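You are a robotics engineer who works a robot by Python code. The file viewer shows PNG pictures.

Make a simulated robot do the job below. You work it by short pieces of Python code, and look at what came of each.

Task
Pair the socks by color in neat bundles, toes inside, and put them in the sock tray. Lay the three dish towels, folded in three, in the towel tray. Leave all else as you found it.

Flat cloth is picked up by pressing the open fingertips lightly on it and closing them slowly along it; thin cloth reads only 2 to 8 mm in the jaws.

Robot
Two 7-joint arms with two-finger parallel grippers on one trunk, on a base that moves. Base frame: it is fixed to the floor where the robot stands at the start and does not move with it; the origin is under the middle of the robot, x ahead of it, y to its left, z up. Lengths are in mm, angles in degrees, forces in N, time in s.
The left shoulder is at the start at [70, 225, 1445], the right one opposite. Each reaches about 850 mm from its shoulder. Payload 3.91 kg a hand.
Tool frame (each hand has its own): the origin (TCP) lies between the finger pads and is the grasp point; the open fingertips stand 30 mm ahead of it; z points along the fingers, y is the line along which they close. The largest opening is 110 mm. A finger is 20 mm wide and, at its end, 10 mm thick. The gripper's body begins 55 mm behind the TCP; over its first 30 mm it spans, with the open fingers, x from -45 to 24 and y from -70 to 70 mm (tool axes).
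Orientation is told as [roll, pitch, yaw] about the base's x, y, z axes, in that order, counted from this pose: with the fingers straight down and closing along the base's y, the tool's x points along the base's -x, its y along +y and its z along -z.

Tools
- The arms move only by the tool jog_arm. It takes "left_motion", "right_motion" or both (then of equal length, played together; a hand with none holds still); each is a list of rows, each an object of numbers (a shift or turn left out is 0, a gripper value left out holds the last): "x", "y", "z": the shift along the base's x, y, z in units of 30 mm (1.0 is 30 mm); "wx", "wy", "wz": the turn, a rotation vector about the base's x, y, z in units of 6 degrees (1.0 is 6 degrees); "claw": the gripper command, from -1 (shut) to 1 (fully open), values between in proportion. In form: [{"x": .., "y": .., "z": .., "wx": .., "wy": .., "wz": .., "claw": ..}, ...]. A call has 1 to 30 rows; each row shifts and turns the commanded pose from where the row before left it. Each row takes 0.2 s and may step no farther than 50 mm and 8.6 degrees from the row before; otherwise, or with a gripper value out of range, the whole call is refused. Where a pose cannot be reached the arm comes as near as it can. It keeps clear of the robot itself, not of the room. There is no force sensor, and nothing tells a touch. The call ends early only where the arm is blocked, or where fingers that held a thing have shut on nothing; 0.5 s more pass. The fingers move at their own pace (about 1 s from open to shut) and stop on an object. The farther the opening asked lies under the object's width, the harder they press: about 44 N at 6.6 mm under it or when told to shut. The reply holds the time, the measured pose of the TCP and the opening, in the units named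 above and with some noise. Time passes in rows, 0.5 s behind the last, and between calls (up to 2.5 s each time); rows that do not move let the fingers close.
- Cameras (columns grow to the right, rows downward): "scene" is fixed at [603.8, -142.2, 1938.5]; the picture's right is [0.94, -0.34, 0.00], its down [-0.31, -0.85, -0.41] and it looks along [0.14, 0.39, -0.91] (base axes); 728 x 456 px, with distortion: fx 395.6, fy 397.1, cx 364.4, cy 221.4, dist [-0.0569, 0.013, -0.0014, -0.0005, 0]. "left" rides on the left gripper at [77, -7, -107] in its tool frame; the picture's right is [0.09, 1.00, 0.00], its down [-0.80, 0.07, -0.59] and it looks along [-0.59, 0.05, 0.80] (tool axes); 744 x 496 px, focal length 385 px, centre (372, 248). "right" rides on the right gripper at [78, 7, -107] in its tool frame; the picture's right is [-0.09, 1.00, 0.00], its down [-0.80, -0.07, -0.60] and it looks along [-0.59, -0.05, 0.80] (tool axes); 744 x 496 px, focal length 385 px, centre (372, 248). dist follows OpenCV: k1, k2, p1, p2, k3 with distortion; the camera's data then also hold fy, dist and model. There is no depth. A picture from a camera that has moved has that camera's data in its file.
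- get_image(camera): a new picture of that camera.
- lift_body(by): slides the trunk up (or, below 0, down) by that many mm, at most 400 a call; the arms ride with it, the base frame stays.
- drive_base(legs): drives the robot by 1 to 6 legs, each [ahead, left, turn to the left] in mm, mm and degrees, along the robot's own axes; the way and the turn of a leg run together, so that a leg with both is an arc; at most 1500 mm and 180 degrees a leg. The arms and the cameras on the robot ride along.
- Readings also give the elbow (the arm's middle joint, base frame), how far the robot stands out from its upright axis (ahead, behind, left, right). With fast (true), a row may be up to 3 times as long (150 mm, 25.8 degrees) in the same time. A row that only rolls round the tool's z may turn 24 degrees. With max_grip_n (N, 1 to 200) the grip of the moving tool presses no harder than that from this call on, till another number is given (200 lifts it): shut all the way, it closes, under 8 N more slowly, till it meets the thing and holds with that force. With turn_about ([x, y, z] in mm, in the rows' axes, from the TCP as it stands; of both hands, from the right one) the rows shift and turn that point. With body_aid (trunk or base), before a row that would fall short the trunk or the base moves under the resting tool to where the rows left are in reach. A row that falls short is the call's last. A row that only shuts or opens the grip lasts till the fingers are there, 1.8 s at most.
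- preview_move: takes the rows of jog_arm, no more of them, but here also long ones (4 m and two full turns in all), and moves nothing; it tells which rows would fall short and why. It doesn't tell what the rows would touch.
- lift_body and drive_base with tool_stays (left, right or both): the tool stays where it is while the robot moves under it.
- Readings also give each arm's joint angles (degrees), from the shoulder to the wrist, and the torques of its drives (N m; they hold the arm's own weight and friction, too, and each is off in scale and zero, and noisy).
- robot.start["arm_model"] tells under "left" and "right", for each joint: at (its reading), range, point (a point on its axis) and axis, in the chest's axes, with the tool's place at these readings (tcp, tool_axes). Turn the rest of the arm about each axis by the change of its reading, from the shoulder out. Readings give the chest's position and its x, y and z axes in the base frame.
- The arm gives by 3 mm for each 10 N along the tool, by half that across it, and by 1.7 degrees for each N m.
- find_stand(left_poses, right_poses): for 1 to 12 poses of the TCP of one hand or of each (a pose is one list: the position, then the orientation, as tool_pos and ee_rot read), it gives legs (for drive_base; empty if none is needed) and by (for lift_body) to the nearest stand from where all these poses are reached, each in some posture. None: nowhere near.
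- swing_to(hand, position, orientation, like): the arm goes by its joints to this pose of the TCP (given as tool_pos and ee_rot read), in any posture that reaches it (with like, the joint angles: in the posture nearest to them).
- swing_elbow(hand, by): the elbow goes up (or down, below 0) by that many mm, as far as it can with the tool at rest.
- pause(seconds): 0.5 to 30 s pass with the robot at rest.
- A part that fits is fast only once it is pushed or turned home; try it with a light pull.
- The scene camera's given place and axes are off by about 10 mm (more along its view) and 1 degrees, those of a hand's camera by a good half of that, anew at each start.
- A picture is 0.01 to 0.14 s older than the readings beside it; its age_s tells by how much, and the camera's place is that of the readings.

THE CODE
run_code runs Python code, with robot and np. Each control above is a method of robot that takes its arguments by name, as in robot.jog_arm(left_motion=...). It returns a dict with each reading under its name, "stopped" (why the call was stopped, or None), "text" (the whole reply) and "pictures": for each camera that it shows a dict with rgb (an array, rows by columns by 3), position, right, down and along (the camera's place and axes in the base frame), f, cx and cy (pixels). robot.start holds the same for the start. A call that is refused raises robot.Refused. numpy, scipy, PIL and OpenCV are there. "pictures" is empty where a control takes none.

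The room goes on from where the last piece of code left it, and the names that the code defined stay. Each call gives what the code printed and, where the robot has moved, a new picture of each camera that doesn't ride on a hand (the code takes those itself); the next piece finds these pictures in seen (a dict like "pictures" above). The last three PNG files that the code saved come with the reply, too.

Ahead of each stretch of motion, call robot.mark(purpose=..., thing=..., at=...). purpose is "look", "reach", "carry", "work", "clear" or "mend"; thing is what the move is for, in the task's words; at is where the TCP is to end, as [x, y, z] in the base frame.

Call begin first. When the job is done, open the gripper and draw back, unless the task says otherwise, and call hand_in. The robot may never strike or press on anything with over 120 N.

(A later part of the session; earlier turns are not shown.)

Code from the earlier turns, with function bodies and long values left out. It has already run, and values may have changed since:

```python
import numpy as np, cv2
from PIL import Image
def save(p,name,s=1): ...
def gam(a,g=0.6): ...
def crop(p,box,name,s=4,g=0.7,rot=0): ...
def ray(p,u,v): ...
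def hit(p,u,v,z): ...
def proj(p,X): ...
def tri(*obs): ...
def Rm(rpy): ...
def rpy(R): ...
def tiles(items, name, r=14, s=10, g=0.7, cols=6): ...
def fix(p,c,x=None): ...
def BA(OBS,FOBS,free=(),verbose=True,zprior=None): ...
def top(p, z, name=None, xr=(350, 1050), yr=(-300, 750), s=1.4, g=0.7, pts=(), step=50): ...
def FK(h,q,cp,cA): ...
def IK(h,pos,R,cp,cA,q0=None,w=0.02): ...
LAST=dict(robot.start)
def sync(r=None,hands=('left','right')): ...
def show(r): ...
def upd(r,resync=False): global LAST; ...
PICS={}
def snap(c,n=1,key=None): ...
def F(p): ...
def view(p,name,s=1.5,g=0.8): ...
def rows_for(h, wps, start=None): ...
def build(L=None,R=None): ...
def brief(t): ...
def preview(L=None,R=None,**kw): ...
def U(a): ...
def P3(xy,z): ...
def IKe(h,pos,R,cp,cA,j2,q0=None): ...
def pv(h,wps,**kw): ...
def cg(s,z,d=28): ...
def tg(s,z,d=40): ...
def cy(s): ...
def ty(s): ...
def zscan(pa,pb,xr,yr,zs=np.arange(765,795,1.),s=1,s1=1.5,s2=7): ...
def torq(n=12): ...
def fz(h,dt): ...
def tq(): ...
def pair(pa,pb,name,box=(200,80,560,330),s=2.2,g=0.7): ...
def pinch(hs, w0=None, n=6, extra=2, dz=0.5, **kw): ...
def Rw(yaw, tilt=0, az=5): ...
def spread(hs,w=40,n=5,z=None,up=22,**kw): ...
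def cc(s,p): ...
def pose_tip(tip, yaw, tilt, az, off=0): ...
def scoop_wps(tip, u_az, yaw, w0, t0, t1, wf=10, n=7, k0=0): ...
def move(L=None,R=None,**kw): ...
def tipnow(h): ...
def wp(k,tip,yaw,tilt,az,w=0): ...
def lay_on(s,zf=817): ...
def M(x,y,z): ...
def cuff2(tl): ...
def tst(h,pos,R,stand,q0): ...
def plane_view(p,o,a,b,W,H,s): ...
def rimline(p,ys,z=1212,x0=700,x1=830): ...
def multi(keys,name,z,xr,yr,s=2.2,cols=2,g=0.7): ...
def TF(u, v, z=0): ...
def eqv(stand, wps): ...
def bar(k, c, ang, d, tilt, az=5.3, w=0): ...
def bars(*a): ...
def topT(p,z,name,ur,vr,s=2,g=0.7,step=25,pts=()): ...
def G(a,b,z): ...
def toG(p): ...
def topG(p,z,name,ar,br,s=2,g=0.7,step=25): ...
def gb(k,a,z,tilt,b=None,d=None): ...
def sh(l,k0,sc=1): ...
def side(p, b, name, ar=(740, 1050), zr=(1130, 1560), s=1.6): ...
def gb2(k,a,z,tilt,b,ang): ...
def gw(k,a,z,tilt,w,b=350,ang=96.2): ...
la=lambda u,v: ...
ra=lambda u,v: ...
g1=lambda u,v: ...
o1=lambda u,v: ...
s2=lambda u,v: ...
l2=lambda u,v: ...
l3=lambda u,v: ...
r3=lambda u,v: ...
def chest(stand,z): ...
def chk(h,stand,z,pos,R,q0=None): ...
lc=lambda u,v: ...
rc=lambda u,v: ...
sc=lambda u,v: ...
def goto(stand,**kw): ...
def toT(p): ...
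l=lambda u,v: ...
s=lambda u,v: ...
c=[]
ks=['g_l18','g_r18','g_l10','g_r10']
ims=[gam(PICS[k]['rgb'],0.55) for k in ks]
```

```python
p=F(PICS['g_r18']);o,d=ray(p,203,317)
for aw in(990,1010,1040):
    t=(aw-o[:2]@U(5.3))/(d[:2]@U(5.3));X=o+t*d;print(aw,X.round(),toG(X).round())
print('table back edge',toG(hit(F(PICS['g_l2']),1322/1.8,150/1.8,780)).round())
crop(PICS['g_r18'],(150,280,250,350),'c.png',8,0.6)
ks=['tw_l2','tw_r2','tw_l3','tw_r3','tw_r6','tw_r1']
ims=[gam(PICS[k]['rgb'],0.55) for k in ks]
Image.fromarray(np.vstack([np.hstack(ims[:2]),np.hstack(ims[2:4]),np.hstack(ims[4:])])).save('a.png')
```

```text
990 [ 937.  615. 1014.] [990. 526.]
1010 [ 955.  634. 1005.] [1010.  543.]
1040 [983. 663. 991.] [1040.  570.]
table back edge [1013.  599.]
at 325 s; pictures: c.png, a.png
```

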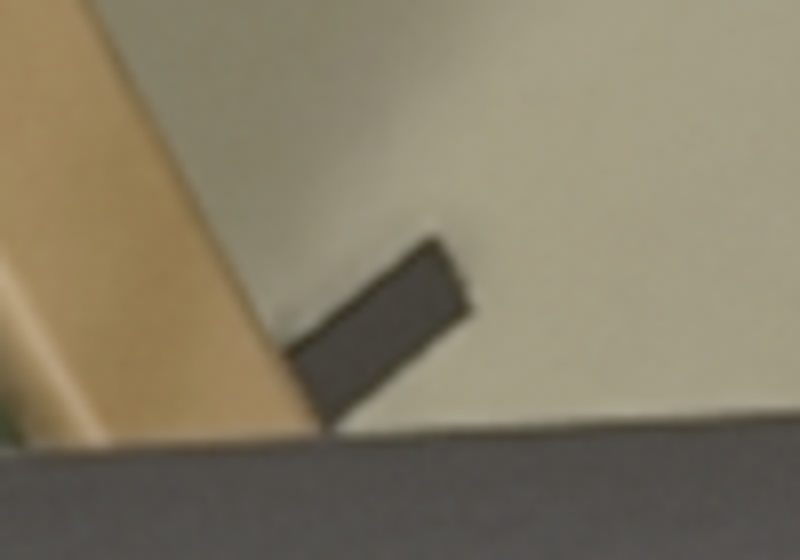

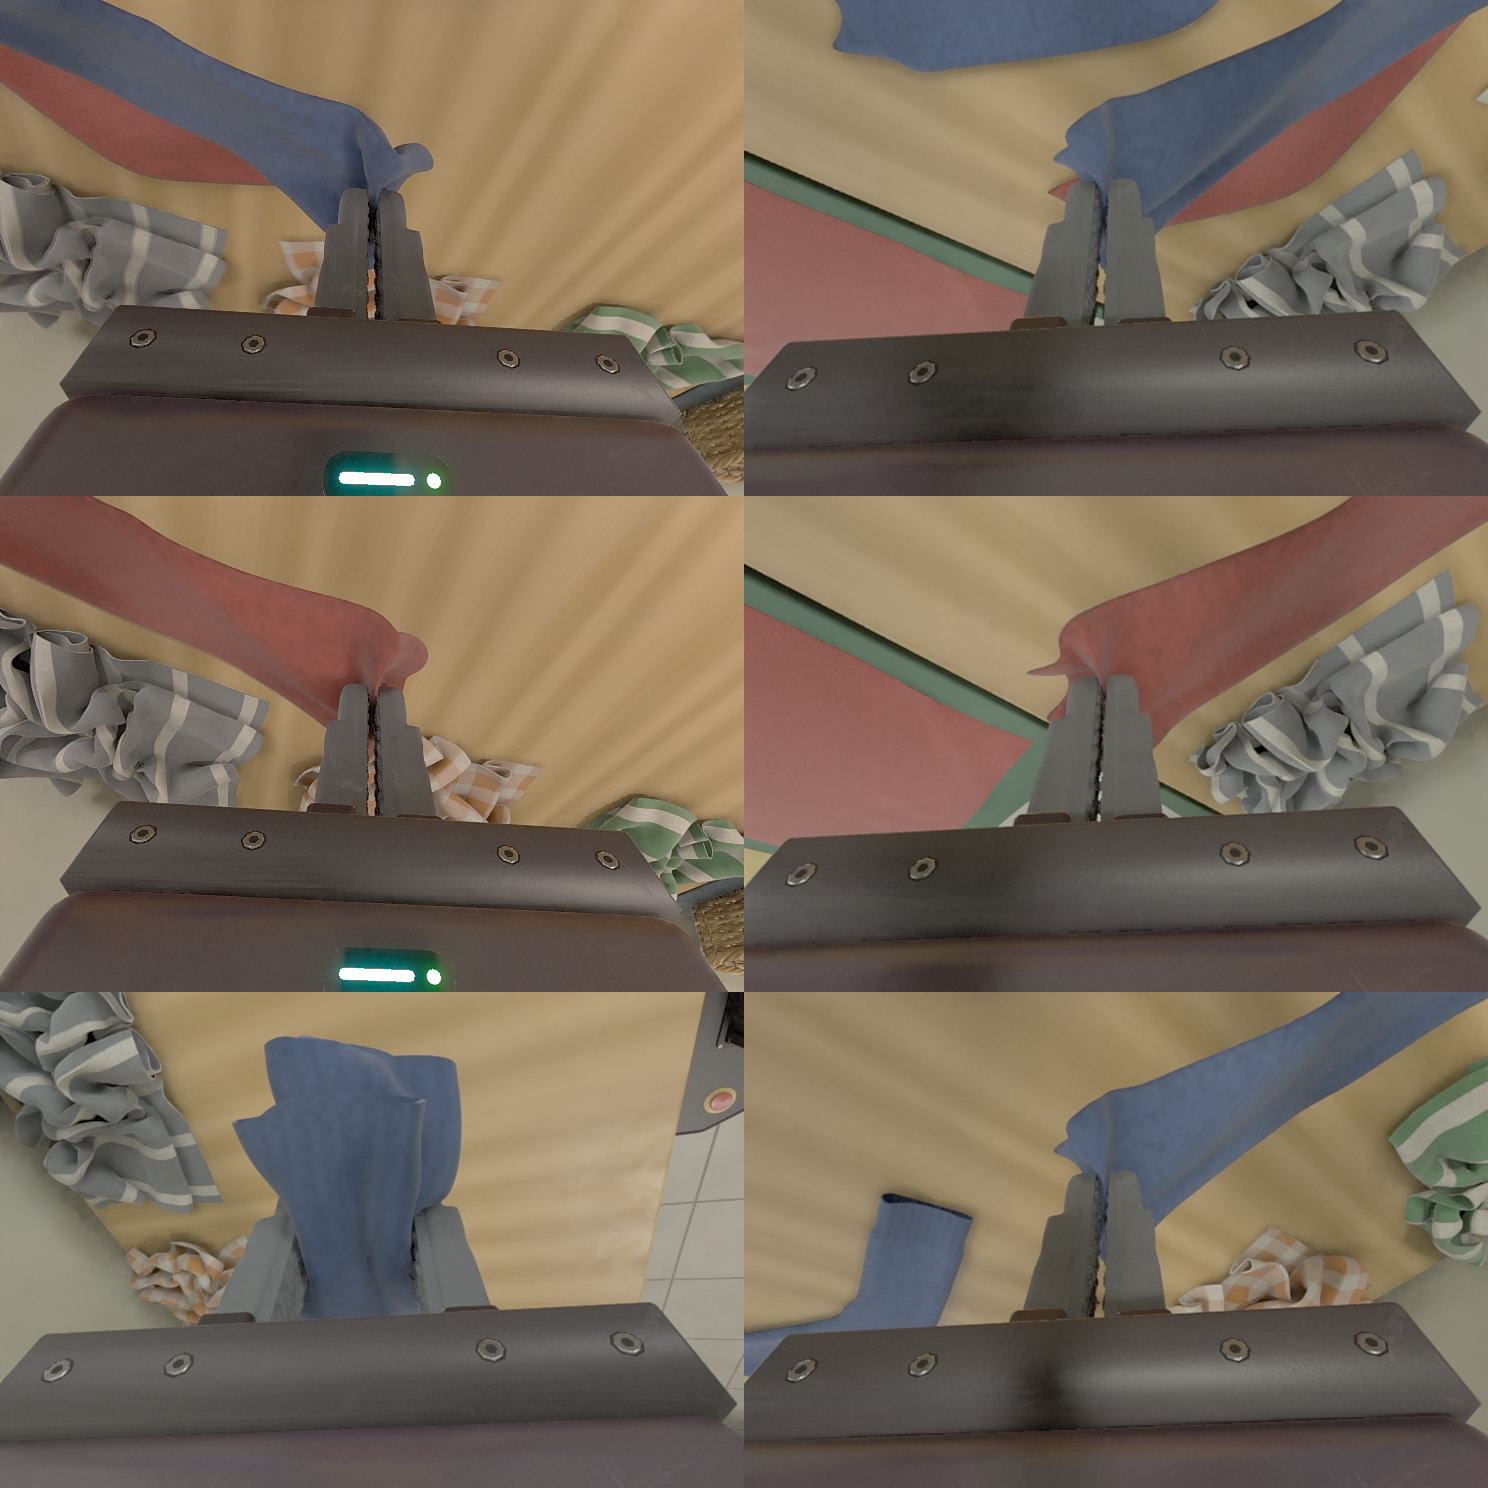

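```python
robot.mark(purpose='reach',thing='gray dish towel',at=[838,42,809])
goto((222,25,-1))
snap('left',3,'y_l1');snap('right',3,'y_r1')
upd(robot.lift_body(by=-170),True)
La=snap('left',3,'y_l2');Ra=snap('right',3,'y_r2')
pair(PICS['y_l1'],PICS['y_r1'],'c.png',box=(0,0,744,400),s=1.2,g=0.65)
view(La,'a.png',1.8,0.65);view(Ra,'b.png',1.8,0.6)
```

```text
leg [  66.2 -261.2   -6.4]
t 327.4 stopped None base [227.1, 33.1, -1.1] chest [228.4, 29.0, 1443.1]
  left [659.2, 59.6, 1043.3] [22.5, 0.1, -91.1] w 28.4 err [0. 0. 0.] q [6.1, 16.4, -43.5, 111.0, -1.0, -87.8, -43.2] elb [345.0, 325.0, 1155.0]
  right [655.8, -199.8, 1044.1] [-22.0, -0.2, 88.7] w 30.7 err [0. 0. 0.] q [-15.4, 0.4, 2.6, 120.4, -14.8, -82.6, -76.8] elb [230.0, -198.0, 1149.0]
t 329.9 stopped None base [227.0, 33.1, -1.1] chest [228.1, 30.1, 1272.1]
  left [659.1, 60.8, 873.8] [22.6, 0.0, -91.1] w 28.4 err [0. 0. 0.] q [6.2, 16.4, -43.7, 111.2, 0.3, -88.0, -44.3] elb [345.0, 325.0, 984.0]
  right [655.6, -198.9, 874.4] [-21.9, -0.2, 88.7] w 30.7 err [0. 0. 0.] q [-15.3, 0.2, 2.5, 120.5, -14.1, -82.9, -77.5] elb [231.0, -197.0, 978.0]
at 330 s; pictures: scene, c.png, a.png, b.png
```

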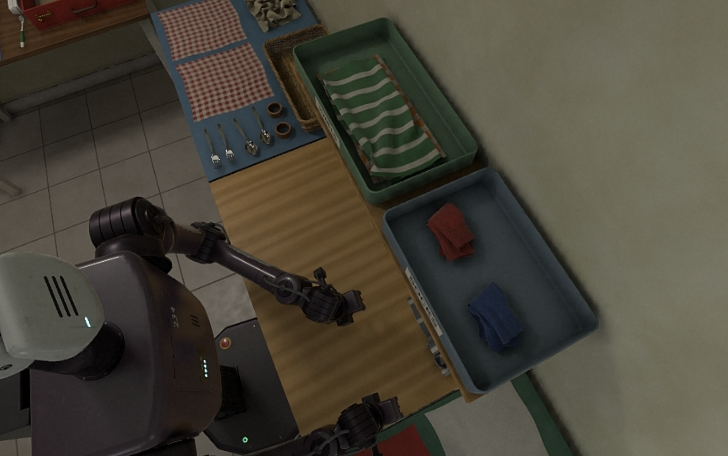

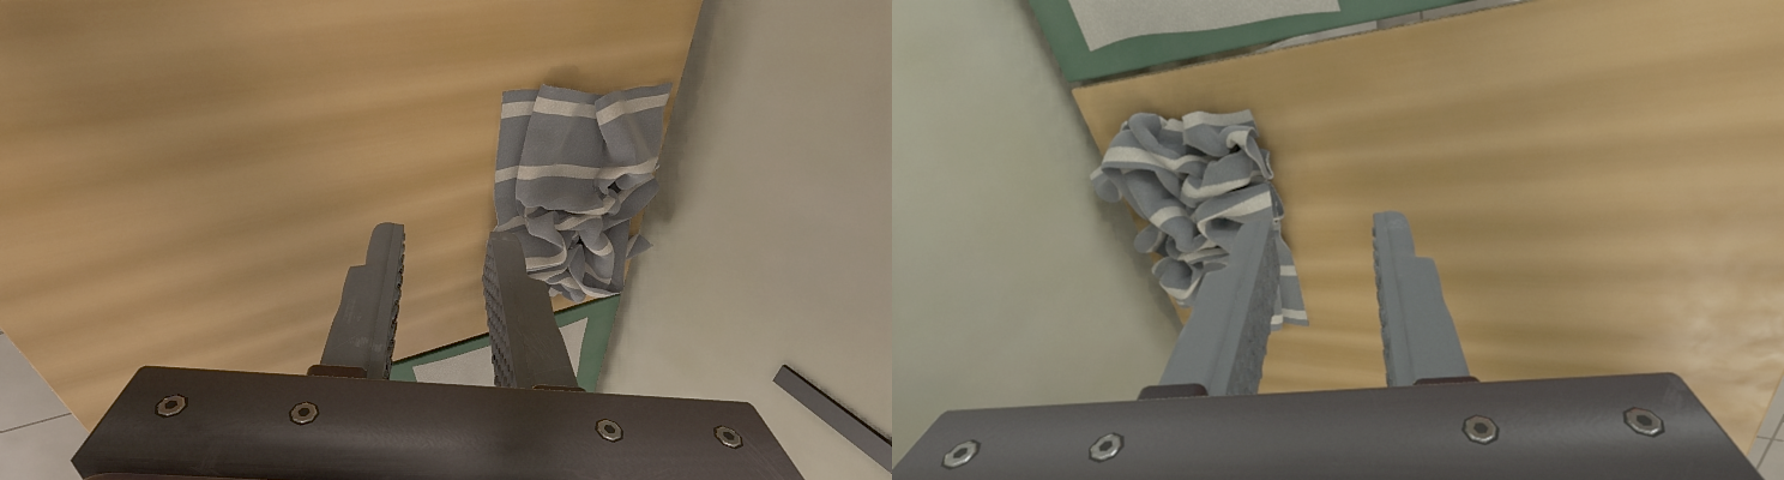

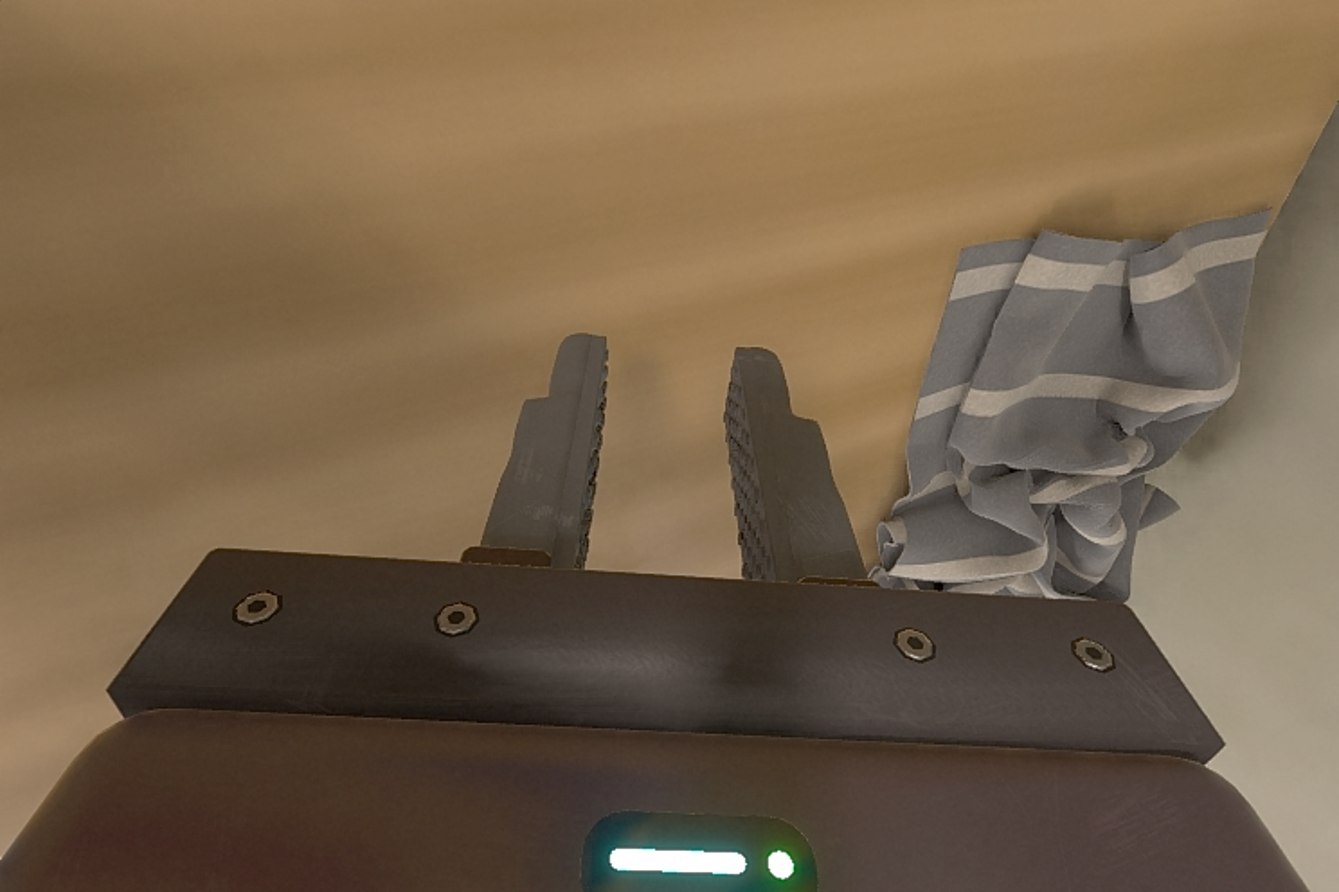

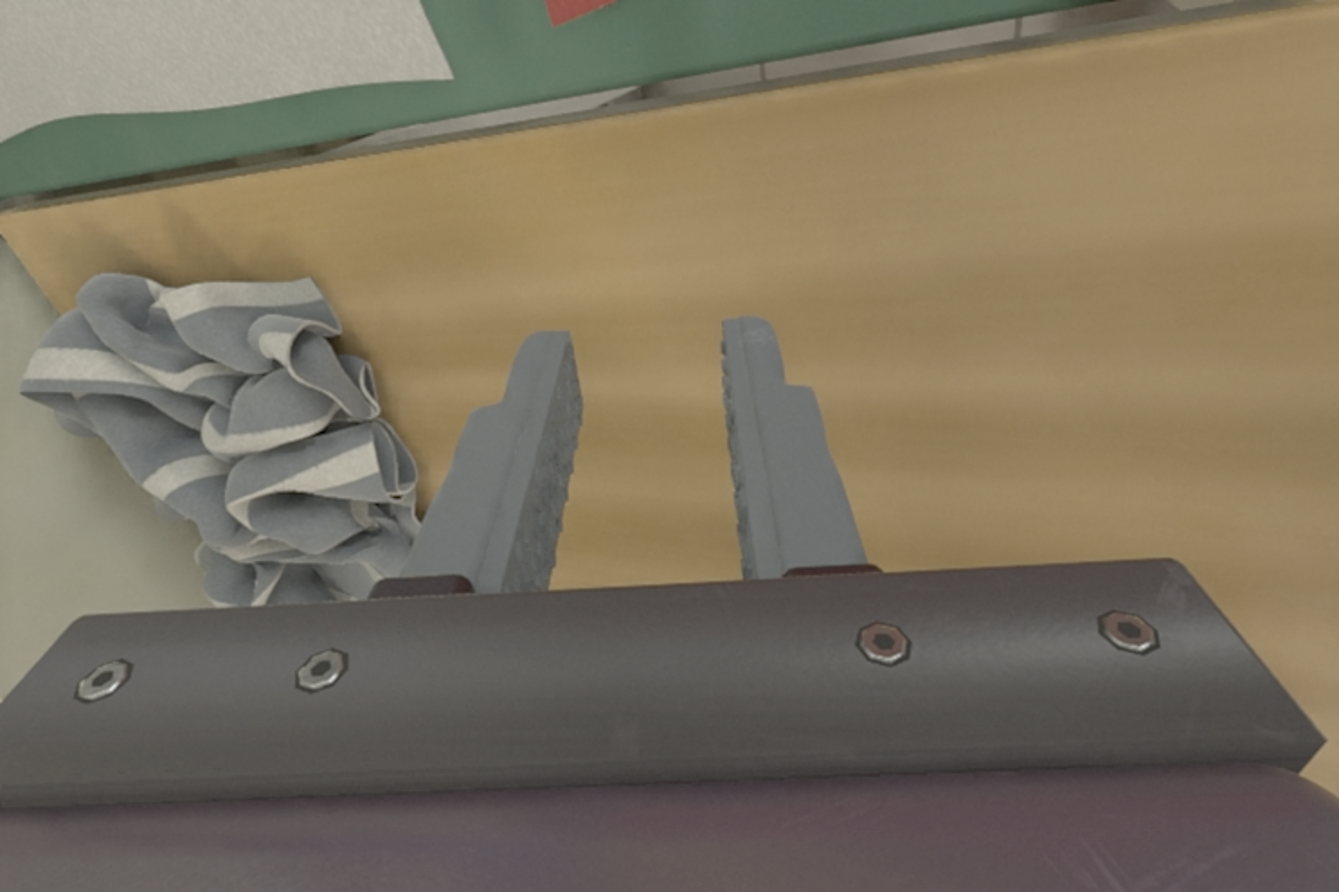

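```python
Ra=snap('right',8,'y_r2');crop(Ra,(30,130,260,320),'a.png',6,0.5);crop(PICS['y_r1'],(190,70,360,220),'b.png',7,0.5)
fl=F(La);l=lambda u,v:(fl,u/1.8-.5,v/1.8-.5)
P=[hit(*l(*q),780.5) for q in[(961,248),(956,272),(950,301),(918,400),(914,420)]]
print(np.round(P,1),np.round(np.linalg.norm(np.diff(P,axis=0),axis=1),1), hit(*l(1035,240),780.5).round())
multi(['y_l1','y_l2','y_r1','y_r2'],'c.png',785,(780,1030),(-230,90),s=2.7,cols=2,g=0.55)
```

```text
[[820.   56.5 780.5]
 [821.6  46.7 780.5]
 [823.7  34.2 780.5]
 [824.7 -13.5 780.5]
 [826.4 -24.7 780.5]] [ 9.9 12.7 47.7 11.3] [858.  57. 780.]
at 330 s; pictures: a.png, b.png, c.png
```

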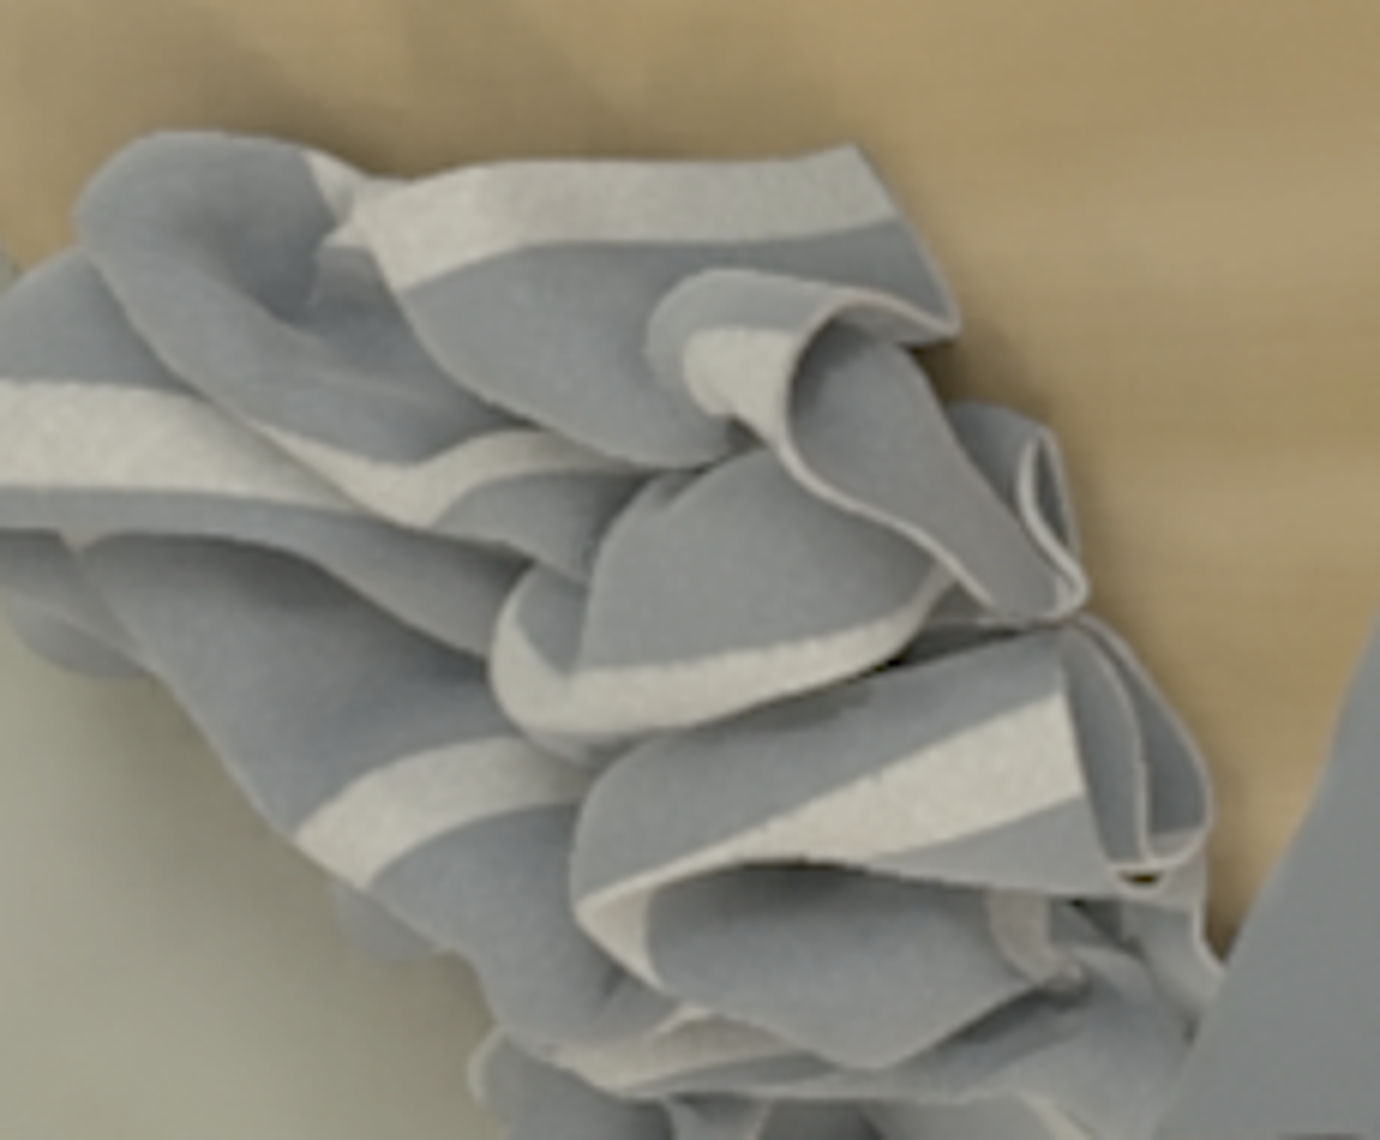

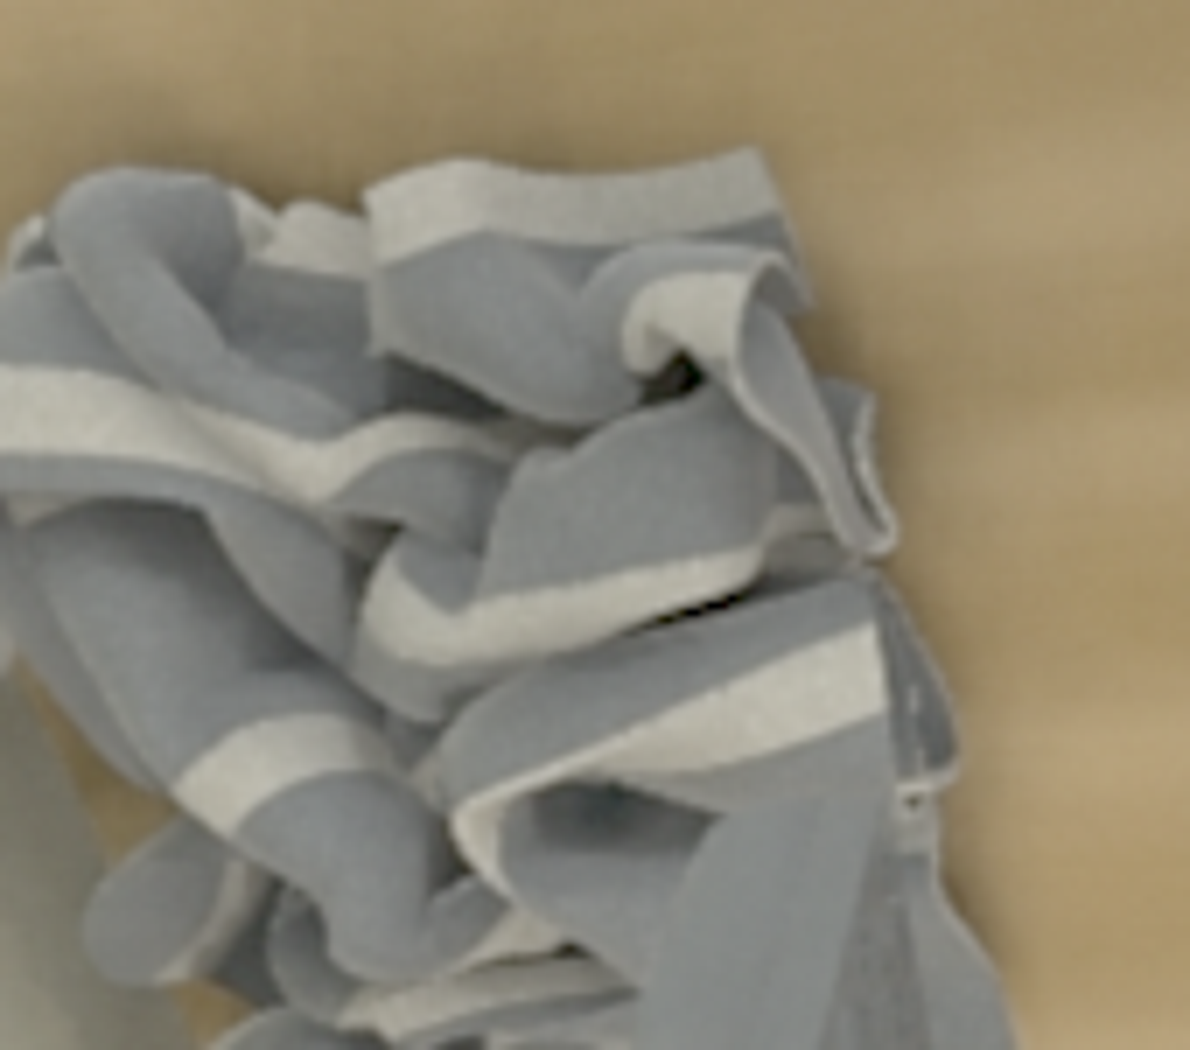

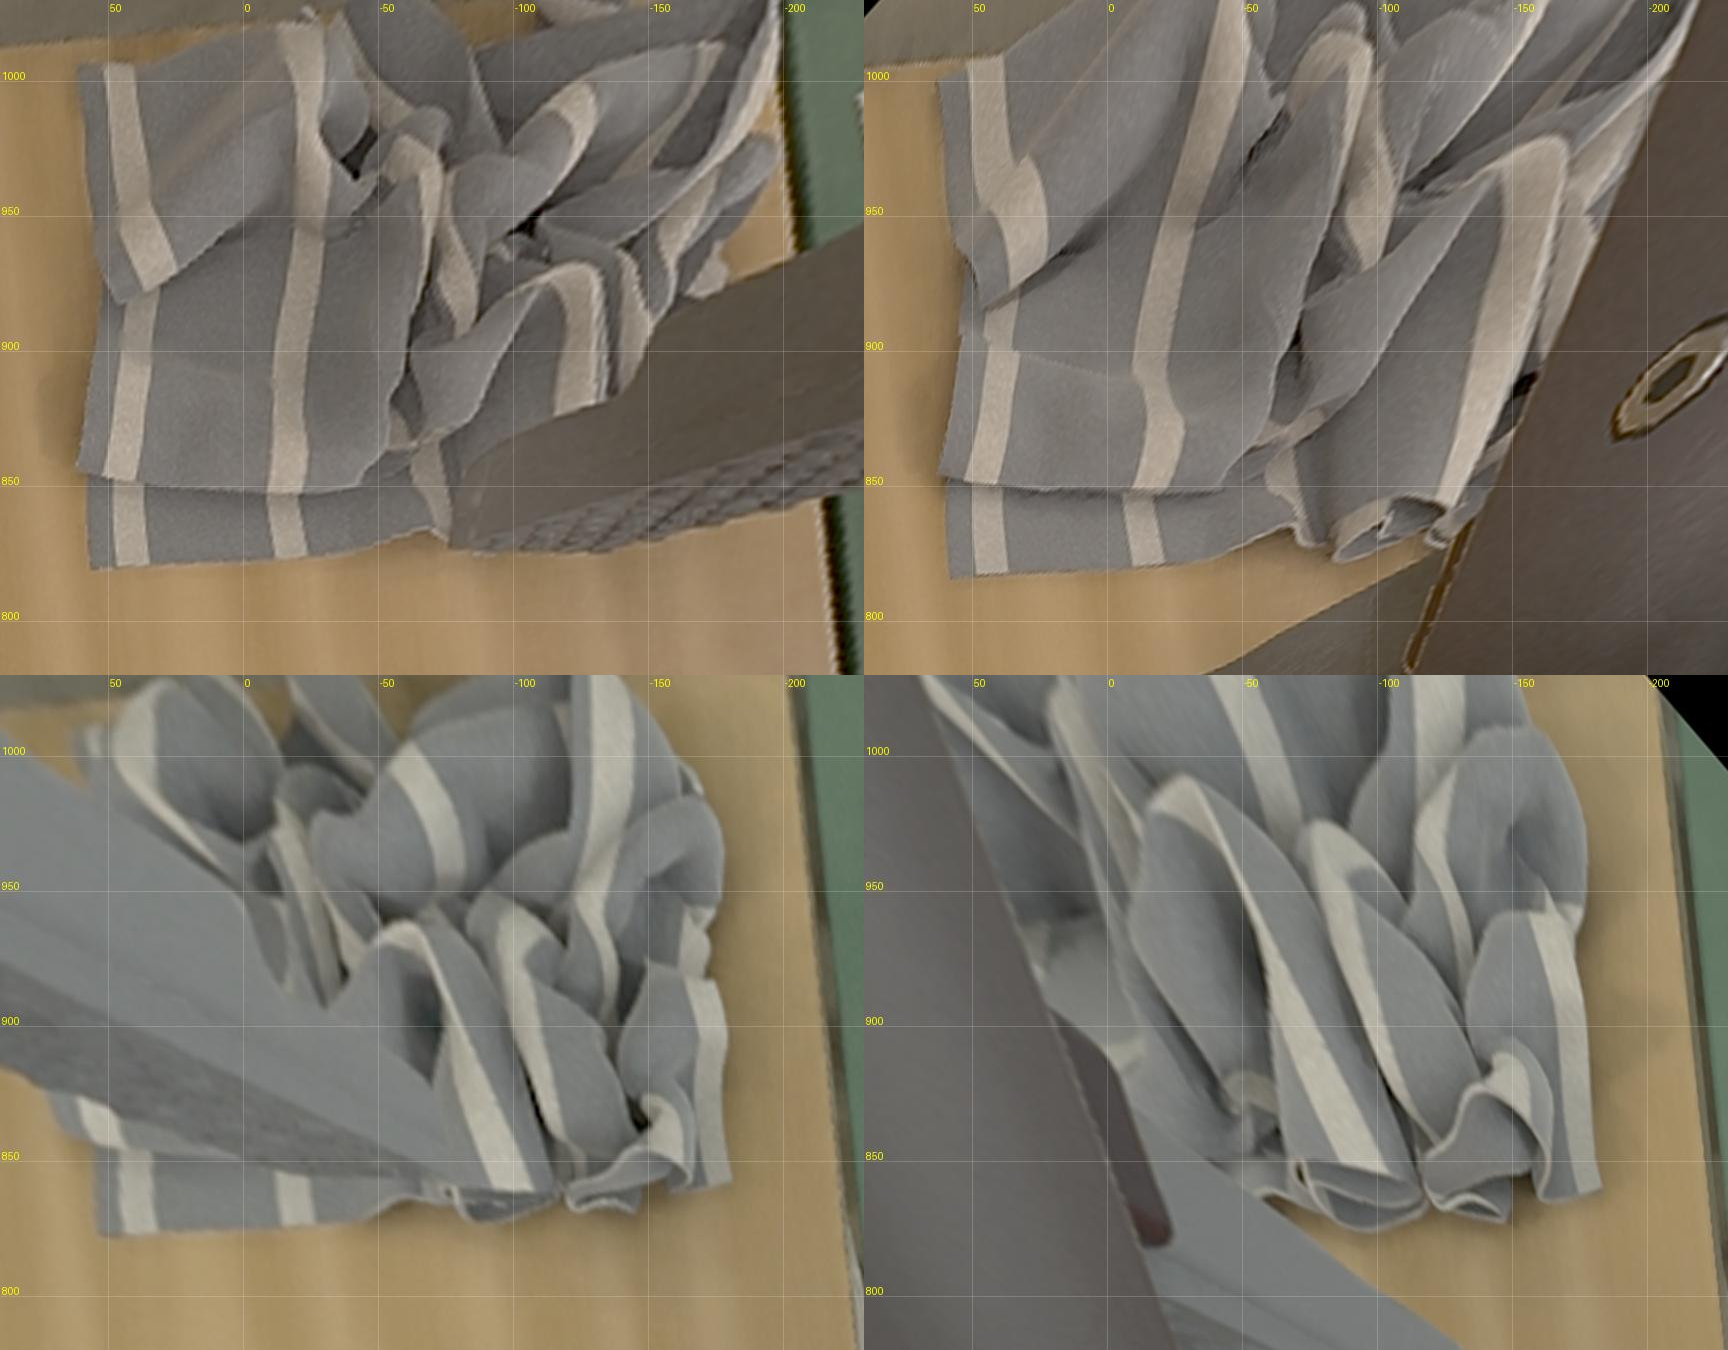

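```python
f2,f1=F(Ra),F(PICS['y_r1']);r2=lambda u,v:(f2,30+u/6-.5,130+v/6-.5);r1=lambda u,v:(f1,190+u/7-.5,70+v/7-.5)
print('corner',tri(r2(853,147),r1(755,149)));print('w9 inner',tri(r2(900,216),r1(782,210)));print('fold',tri(r2(955,328),r1(810,303)))
print('loop top',tri(r2(835,305),r1(765,258)),tri(r2(795,337),r1(745,277)));print('side back',tri(r2(490,163),r1(460,160)),tri(r2(350,205),r1(368,195)))
fl1=F(PICS['y_l1']);l1=lambda u,v:(fl1,u/1.2-.5,v/1.2-.5)
print('L corner',tri(l(961,248),l1(502,90)),'overhang',tri(l(1043,231),l1(540,85)),tri(l(1030,255),l1(537,97)),tri(l(1014,283),l1(533,111)))
st=LAST['robot x, y, heading']
print(chk('left',st,1272,(842,43,808),Rw(-88,0),q0=[37,-1,-9,50,-7,-85,-81]),chk('right',st,1272,(864,-174,808),Rw(95,0),q0=[37,-1,-9,50,-7,-85,-81]))
```

```text
corner (array([ 846.3, -180.1,  780.4]), [0.6, 0.6])
w9 inner (array([ 844.3, -171.2,  779.7]), [0.6, 0.6])
fold (array([ 841.9, -157.4,  780.7]), [0.2, 0.2])
loop top (array([ 835.7, -169.9,  799.1]), [0.4, 0.4]) (array([ 835.1, -169.3,  805.8]), [0.4, 0.4])
side back (array([ 886.6, -182.9,  797.1]), [0.4, 0.4]) (array([ 894.6, -181.9,  809.7]), [1.0, 1.0])
L corner (array([820.3,  56.6, 780.3]), [0.2, 0.2]) overhang (array([853.4,  62.2, 786.1]), [0.6, 0.6]) (array([853.7,  52.1, 784.5]), [0.5, 0.5]) (array([853.3,  39.7, 782.7]), [0.2, 0.2])
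(array([ 46., -15., -14.,  31.,   2., -79., -69.]), np.float64(0.0), np.float64(0.0), 'reach', 647) (array([ 44.,  -1.,  -3.,  38.,  -9., -82., -85.]), np.float64(0.0), np.float64(0.0), 'reach', 637)
at 330 s; pictures: none, as the robot has not moved
```

```python
L=[(5,(750,44,860),Rw(-125,12,0),30),(11,(831,30,840),Rw(-165,2,0),30)]
R=[(5,(760,-192,862),Rw(88,12,0),26),(11,(861,-186,846),Rw(88,2,0),24)]
pr=preview(L=L+[(14,(834.5,30,808),Rw(-165,0),None)],R=R+[(14,(865,-174,808),Rw(88,0),None)])
if 'every row' in pr['text']:
    move(L=L,R=R)
    La=snap('left',3,'y_l3');Ra=snap('right',3,'y_r3')
    pair(La,Ra,'a.png',box=(120,40,620,340),s=1.8,g=0.55)
    multi([La,Ra],'b.png',780.5,(790,930),(-220,90),s=2.8,cols=1,g=0.55)
```

```text
left rows 14 max step 21.8 mm 8.6 deg
right rows 14 max step 24.6 mm 2.3 deg
preview: every row is in reach
left rows 11 max step 21.8 mm 8.3 deg
right rows 11 max step 24.6 mm 2.3 deg
t 332.6 stopped None base [227.0, 33.1, -1.1] chest [230.6, 29.4, 1273.1]
  left [831.3, 28.6, 839.4] [0.5, 1.9, -164.8] w 28.4 err [ 0.3 -1.4 -0.6] q [43.2, -10.6, -17.2, 43.2, -36.0, -84.0, -108.2] elb [512.0, 190.0, 1072.0]
  right [861.1, -187.0, 845.4] [-2.1, 0.0, 88.0] w 24.6 err [ 0.1 -1.  -0.6] q [37.7, -0.2, -0.6, 53.9, -11.3, -89.3, -77.2] elb [490.0, -198.0, 1048.0]
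at 333 s; pictures: scene, a.png, b.png
```

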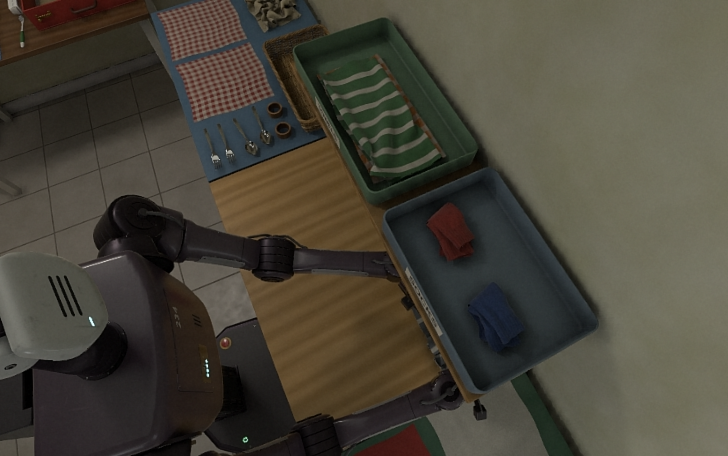

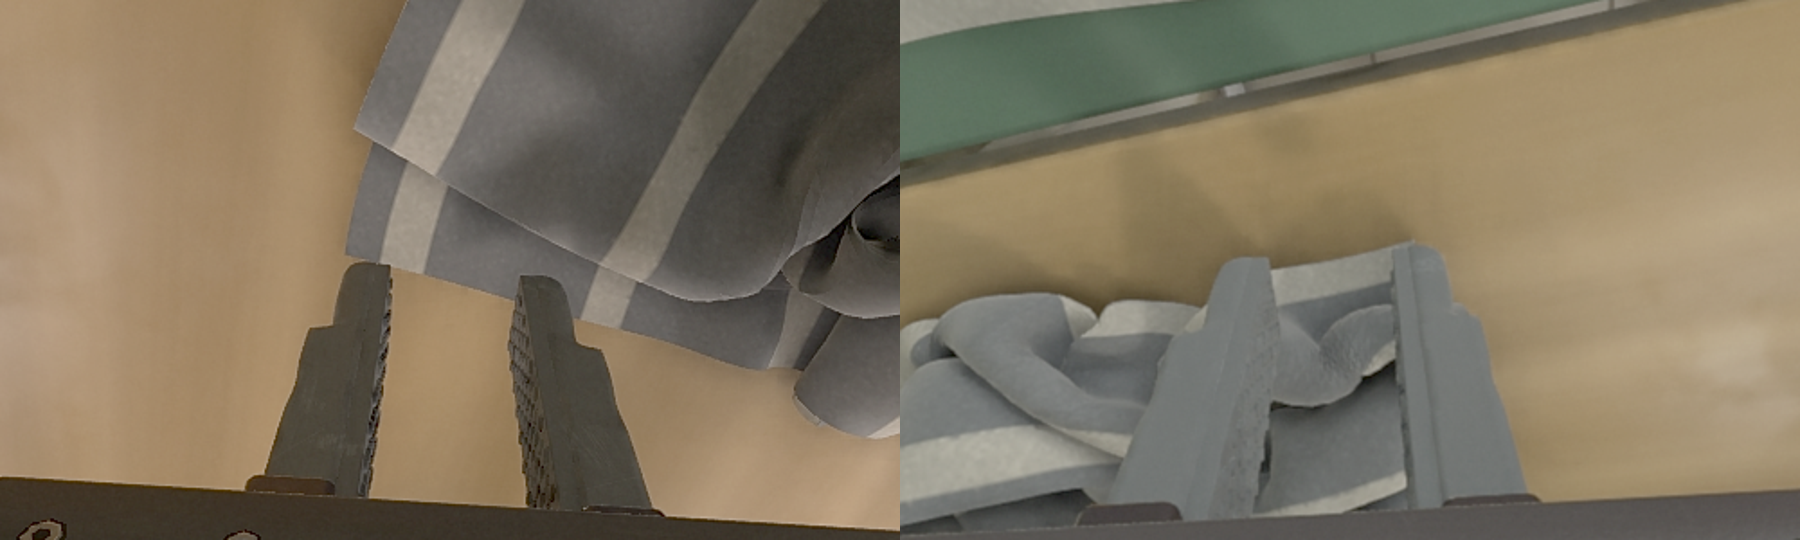

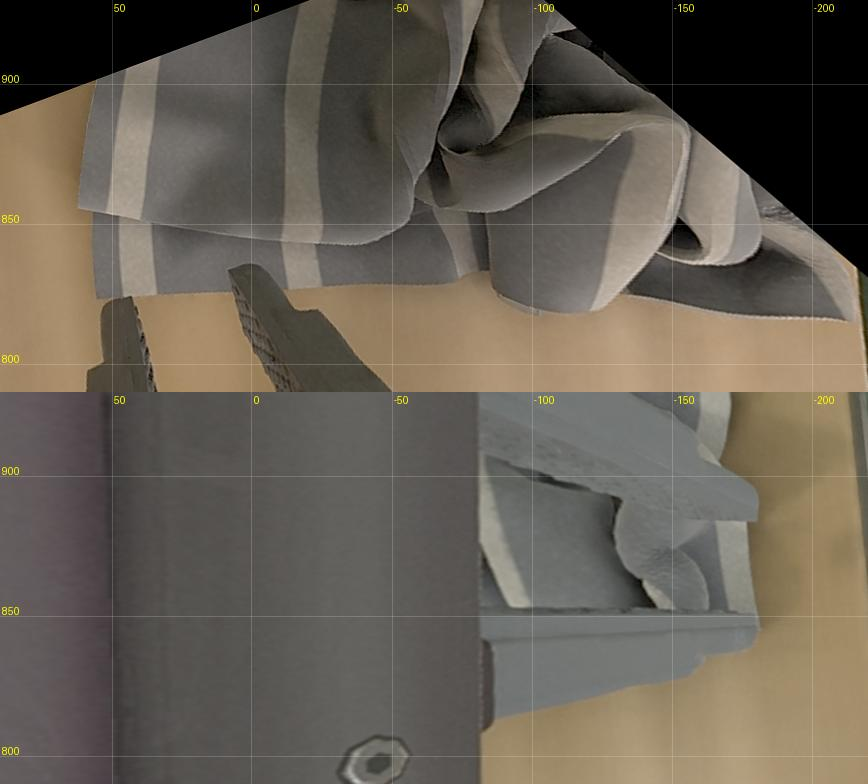

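```python
L=[(3,(834.5,31,818),Rw(-172,0),30),(6,(834.5,31,808.3),Rw(-172,0),30)]
R=[(3,(864,-184,820),Rw(88,0),24),(5,(864.5,-174,815),Rw(88,0),24),(6,(864.5,-173,808.3),Rw(88,0),24)]
move(L=L,R=R)
La=snap('left',2,'y_l4');Ra=snap('right',2,'y_r4');pair(La,Ra,'a.png',box=(200,80,560,320),s=2.5,g=0.55)
```

```text
left rows 6 max step 9.0 mm 3.3 deg
right rows 6 max step 10.9 mm 0.9 deg
t 334.4 stopped None base [227.0, 33.1, -1.1] chest [228.3, 29.8, 1273.2]
  left [836.2, 29.1, 811.5] [0.1, 0.3, -172.2] w 28.4 err [ 1.7 -1.9  3.2] q [49.5, -11.3, -19.9, 28.5, -33.6, -75.7, -117.0] elb [532.0, 185.0, 1098.0]
  right [864.9, -173.4, 811.2] [-0.5, 0.0, 88.1] w 23.5 err [ 0.4 -0.4  2.9] q [42.0, -0.8, -2.7, 41.5, -9.9, -82.8, -76.7] elb [506.0, -194.0, 1064.0]
at 334 s; pictures: scene, a.png
```

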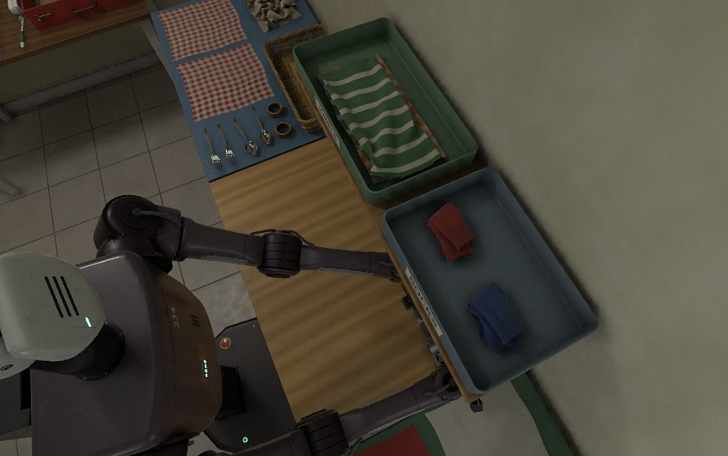

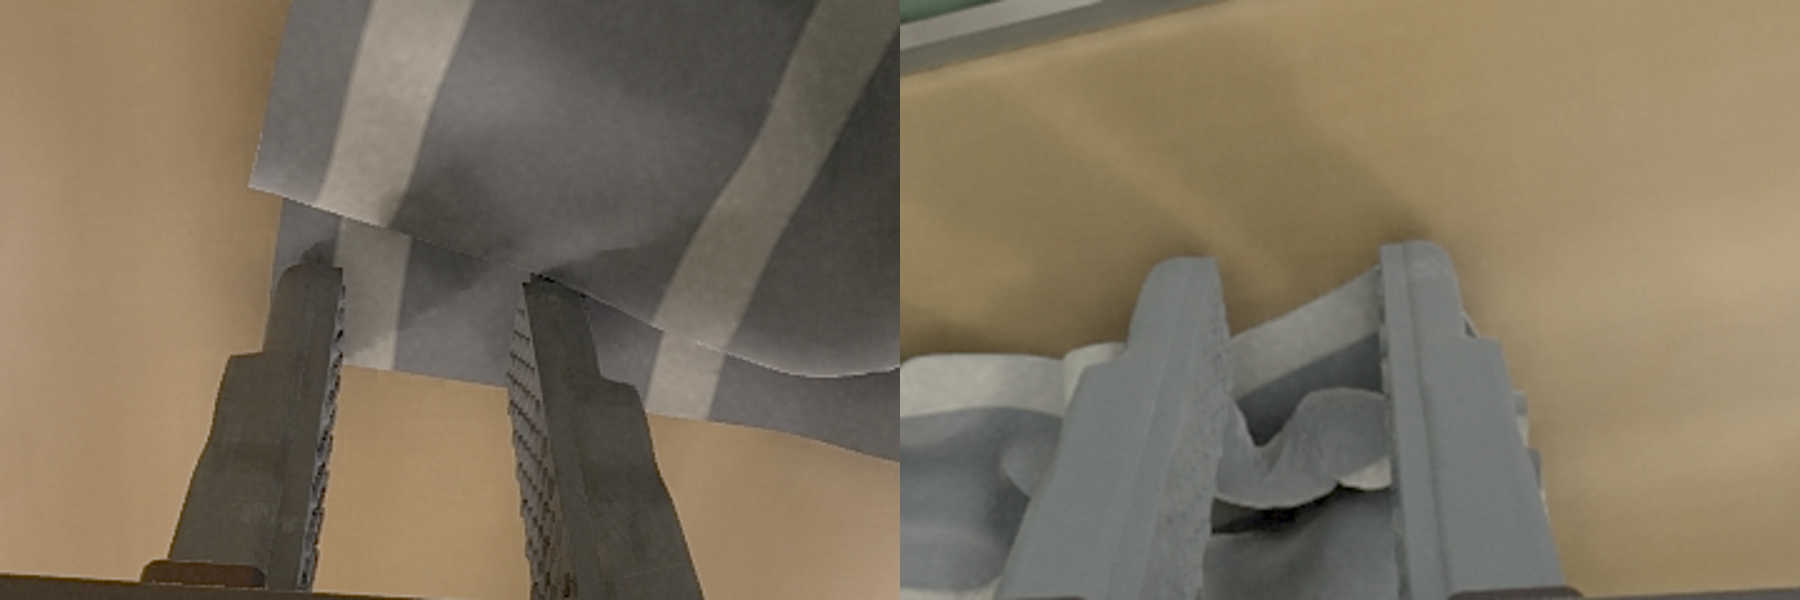

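```python
Ra=snap('right',6,'y_r4')
def pads(h,w=None):
    p=np.array(LAST[h+'_tool_pos']);R=Rm(LAST[h+'_ee_rot']);w=LAST[h+'_width'] if w is None else w
    return [p+R@np.array([x,s*y,30]) for s in(1,-1) for x in(-10,10) for y in(w/2,w/2+10)]
top(F(Ra),781,'a.png',xr=(830,910),yr=(-200,-130),s=10,g=0.5,pts=pads('right'),step=10)
```

```text
at 334 s; pictures: a.png
```

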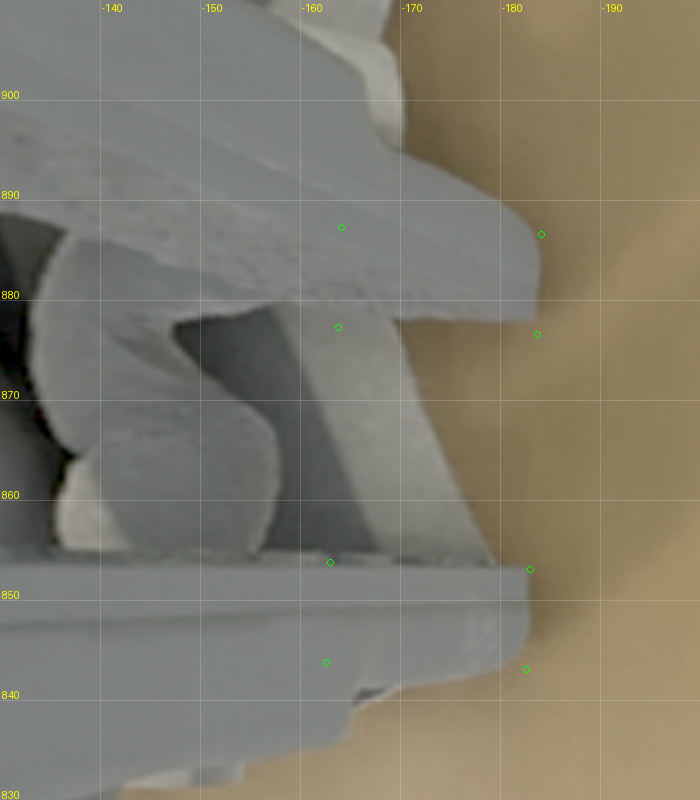

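```python
pinch({'left':(-3,-3),'right':(0,2)},n=5,dz=0.3)
La=snap('left',2,'y_l5');Ra=snap('right',2,'y_r5');pair(La,Ra,'a.png',box=(200,80,560,320),s=2.5,g=0.55)
```

```text
t 336.4 stopped None base [227.0, 33.1, -1.1] chest [229.5, 29.7, 1273.1]
  left [834.4, 26.4, 811.5] [0.2, 0.3, -172.0] w 2.0 err [ 2.9 -1.6  2.9] q [48.7, -11.3, -20.0, 29.8, -34.2, -76.2, -116.0] elb [530.0, 185.0, 1094.0]
  right [866.5, -171.5, 811.4] [-0.5, 0.2, 88.0] w 0.0 err [ 2.  -0.5  2.8] q [42.3, -0.9, -3.2, 41.3, -9.6, -82.8, -76.4] elb [507.0, -194.0, 1065.0]
at 336 s; pictures: scene, a.png
```

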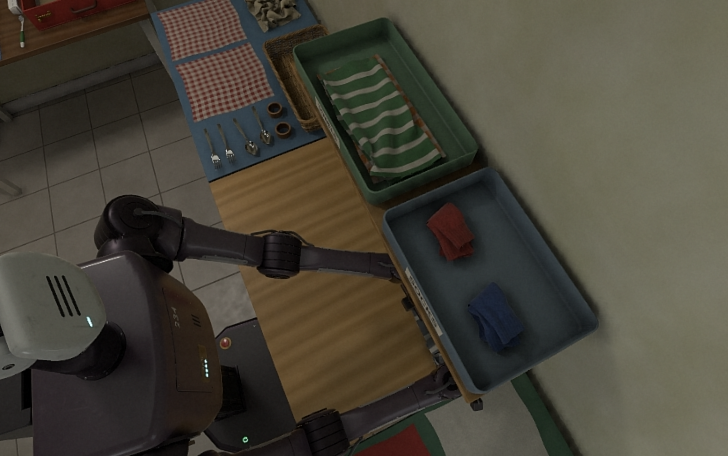

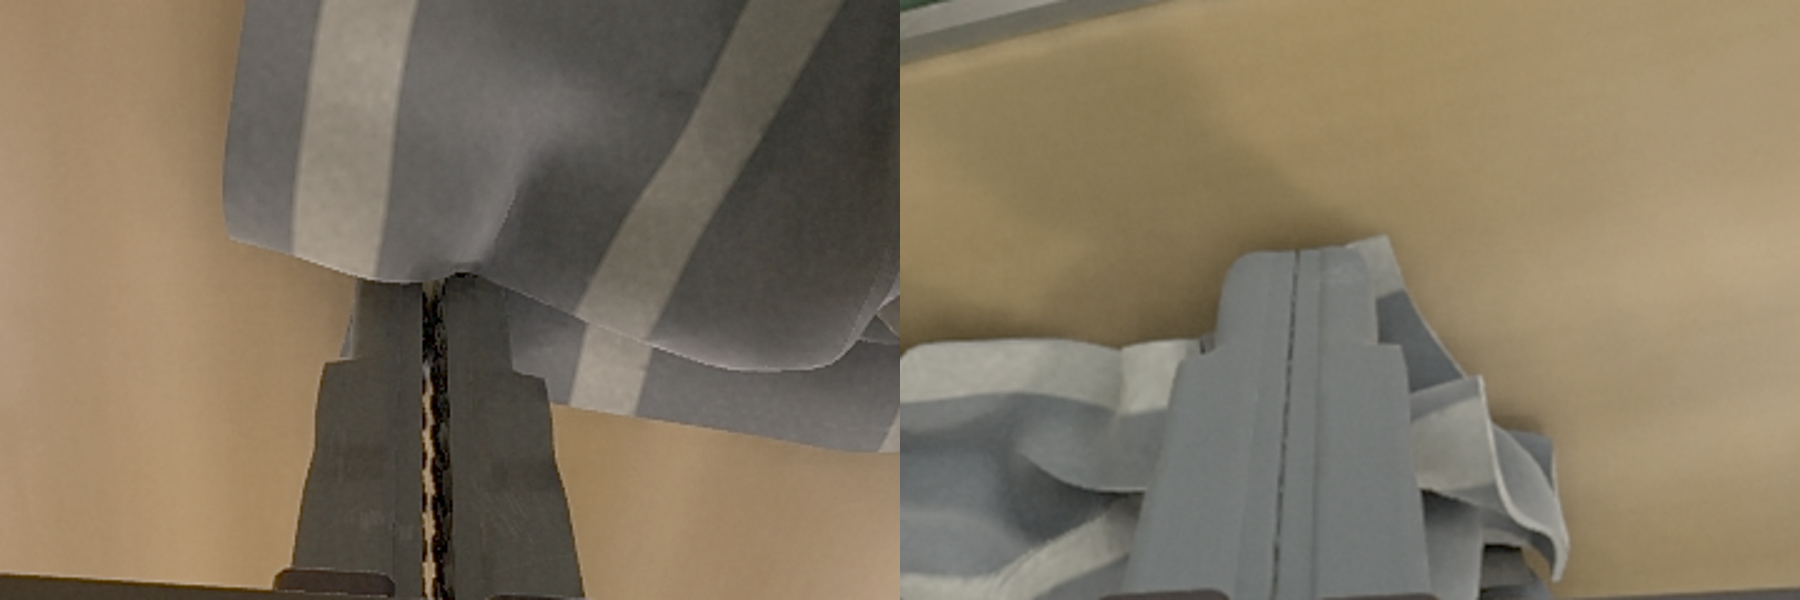

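```python
robot.mark(purpose='mend',thing='gray dish towel',at=[795,-178,809])
L=[(2,(824,30,822),None,0),(12,(748,225,838),Rw(-168,6),0)]
R=[(2,(858,-172,808.3),None,0),(12,(795,-178,808.6),Rw(90,0),0)]
pr=preview(L=L,R=R)
if 'every row' in pr['text']:
    move(L=L,R=R)
    La=snap('left',2,'y_l6');Ra=snap('right',3,'y_r6');pair(La,Ra,'a.png',box=(0,0,744,400),s=1.2,g=0.55)
    top(F(Ra),781,'b.png',xr=(750,900),yr=(-220,-70),s=6,g=0.5,pts=pads('right'),step=10)
```

```text
left rows 12 max step 28.3 mm 1.0 deg
right rows 12 max step 7.8 mm 0.3 deg
preview: every row is in reach
left rows 12 max step 28.3 mm 1.0 deg
right rows 12 max step 7.8 mm 0.3 deg
t 339.4 stopped None base [227.0, 33.1, -1.1] chest [229.3, 30.6, 1273.2]
  left [747.6, 224.9, 837.2] [0.8, 6.0, -168.0] w 2.0 err [-0.4 -0.1 -0.8] q [15.9, -3.2, 10.5, 84.0, -62.3, -96.1, -114.8] elb [399.0, 239.0, 990.0]
  right [795.8, -177.5, 811.4] [-0.5, -0.1, 90.0] w 0.0 err [0.8 0.5 2.8] q [24.2, -0.7, -0.4, 68.2, -14.4, -91.8, -76.0] elb [432.0, -194.0, 1008.0]
at 340 s; pictures: scene, a.png, b.png
```

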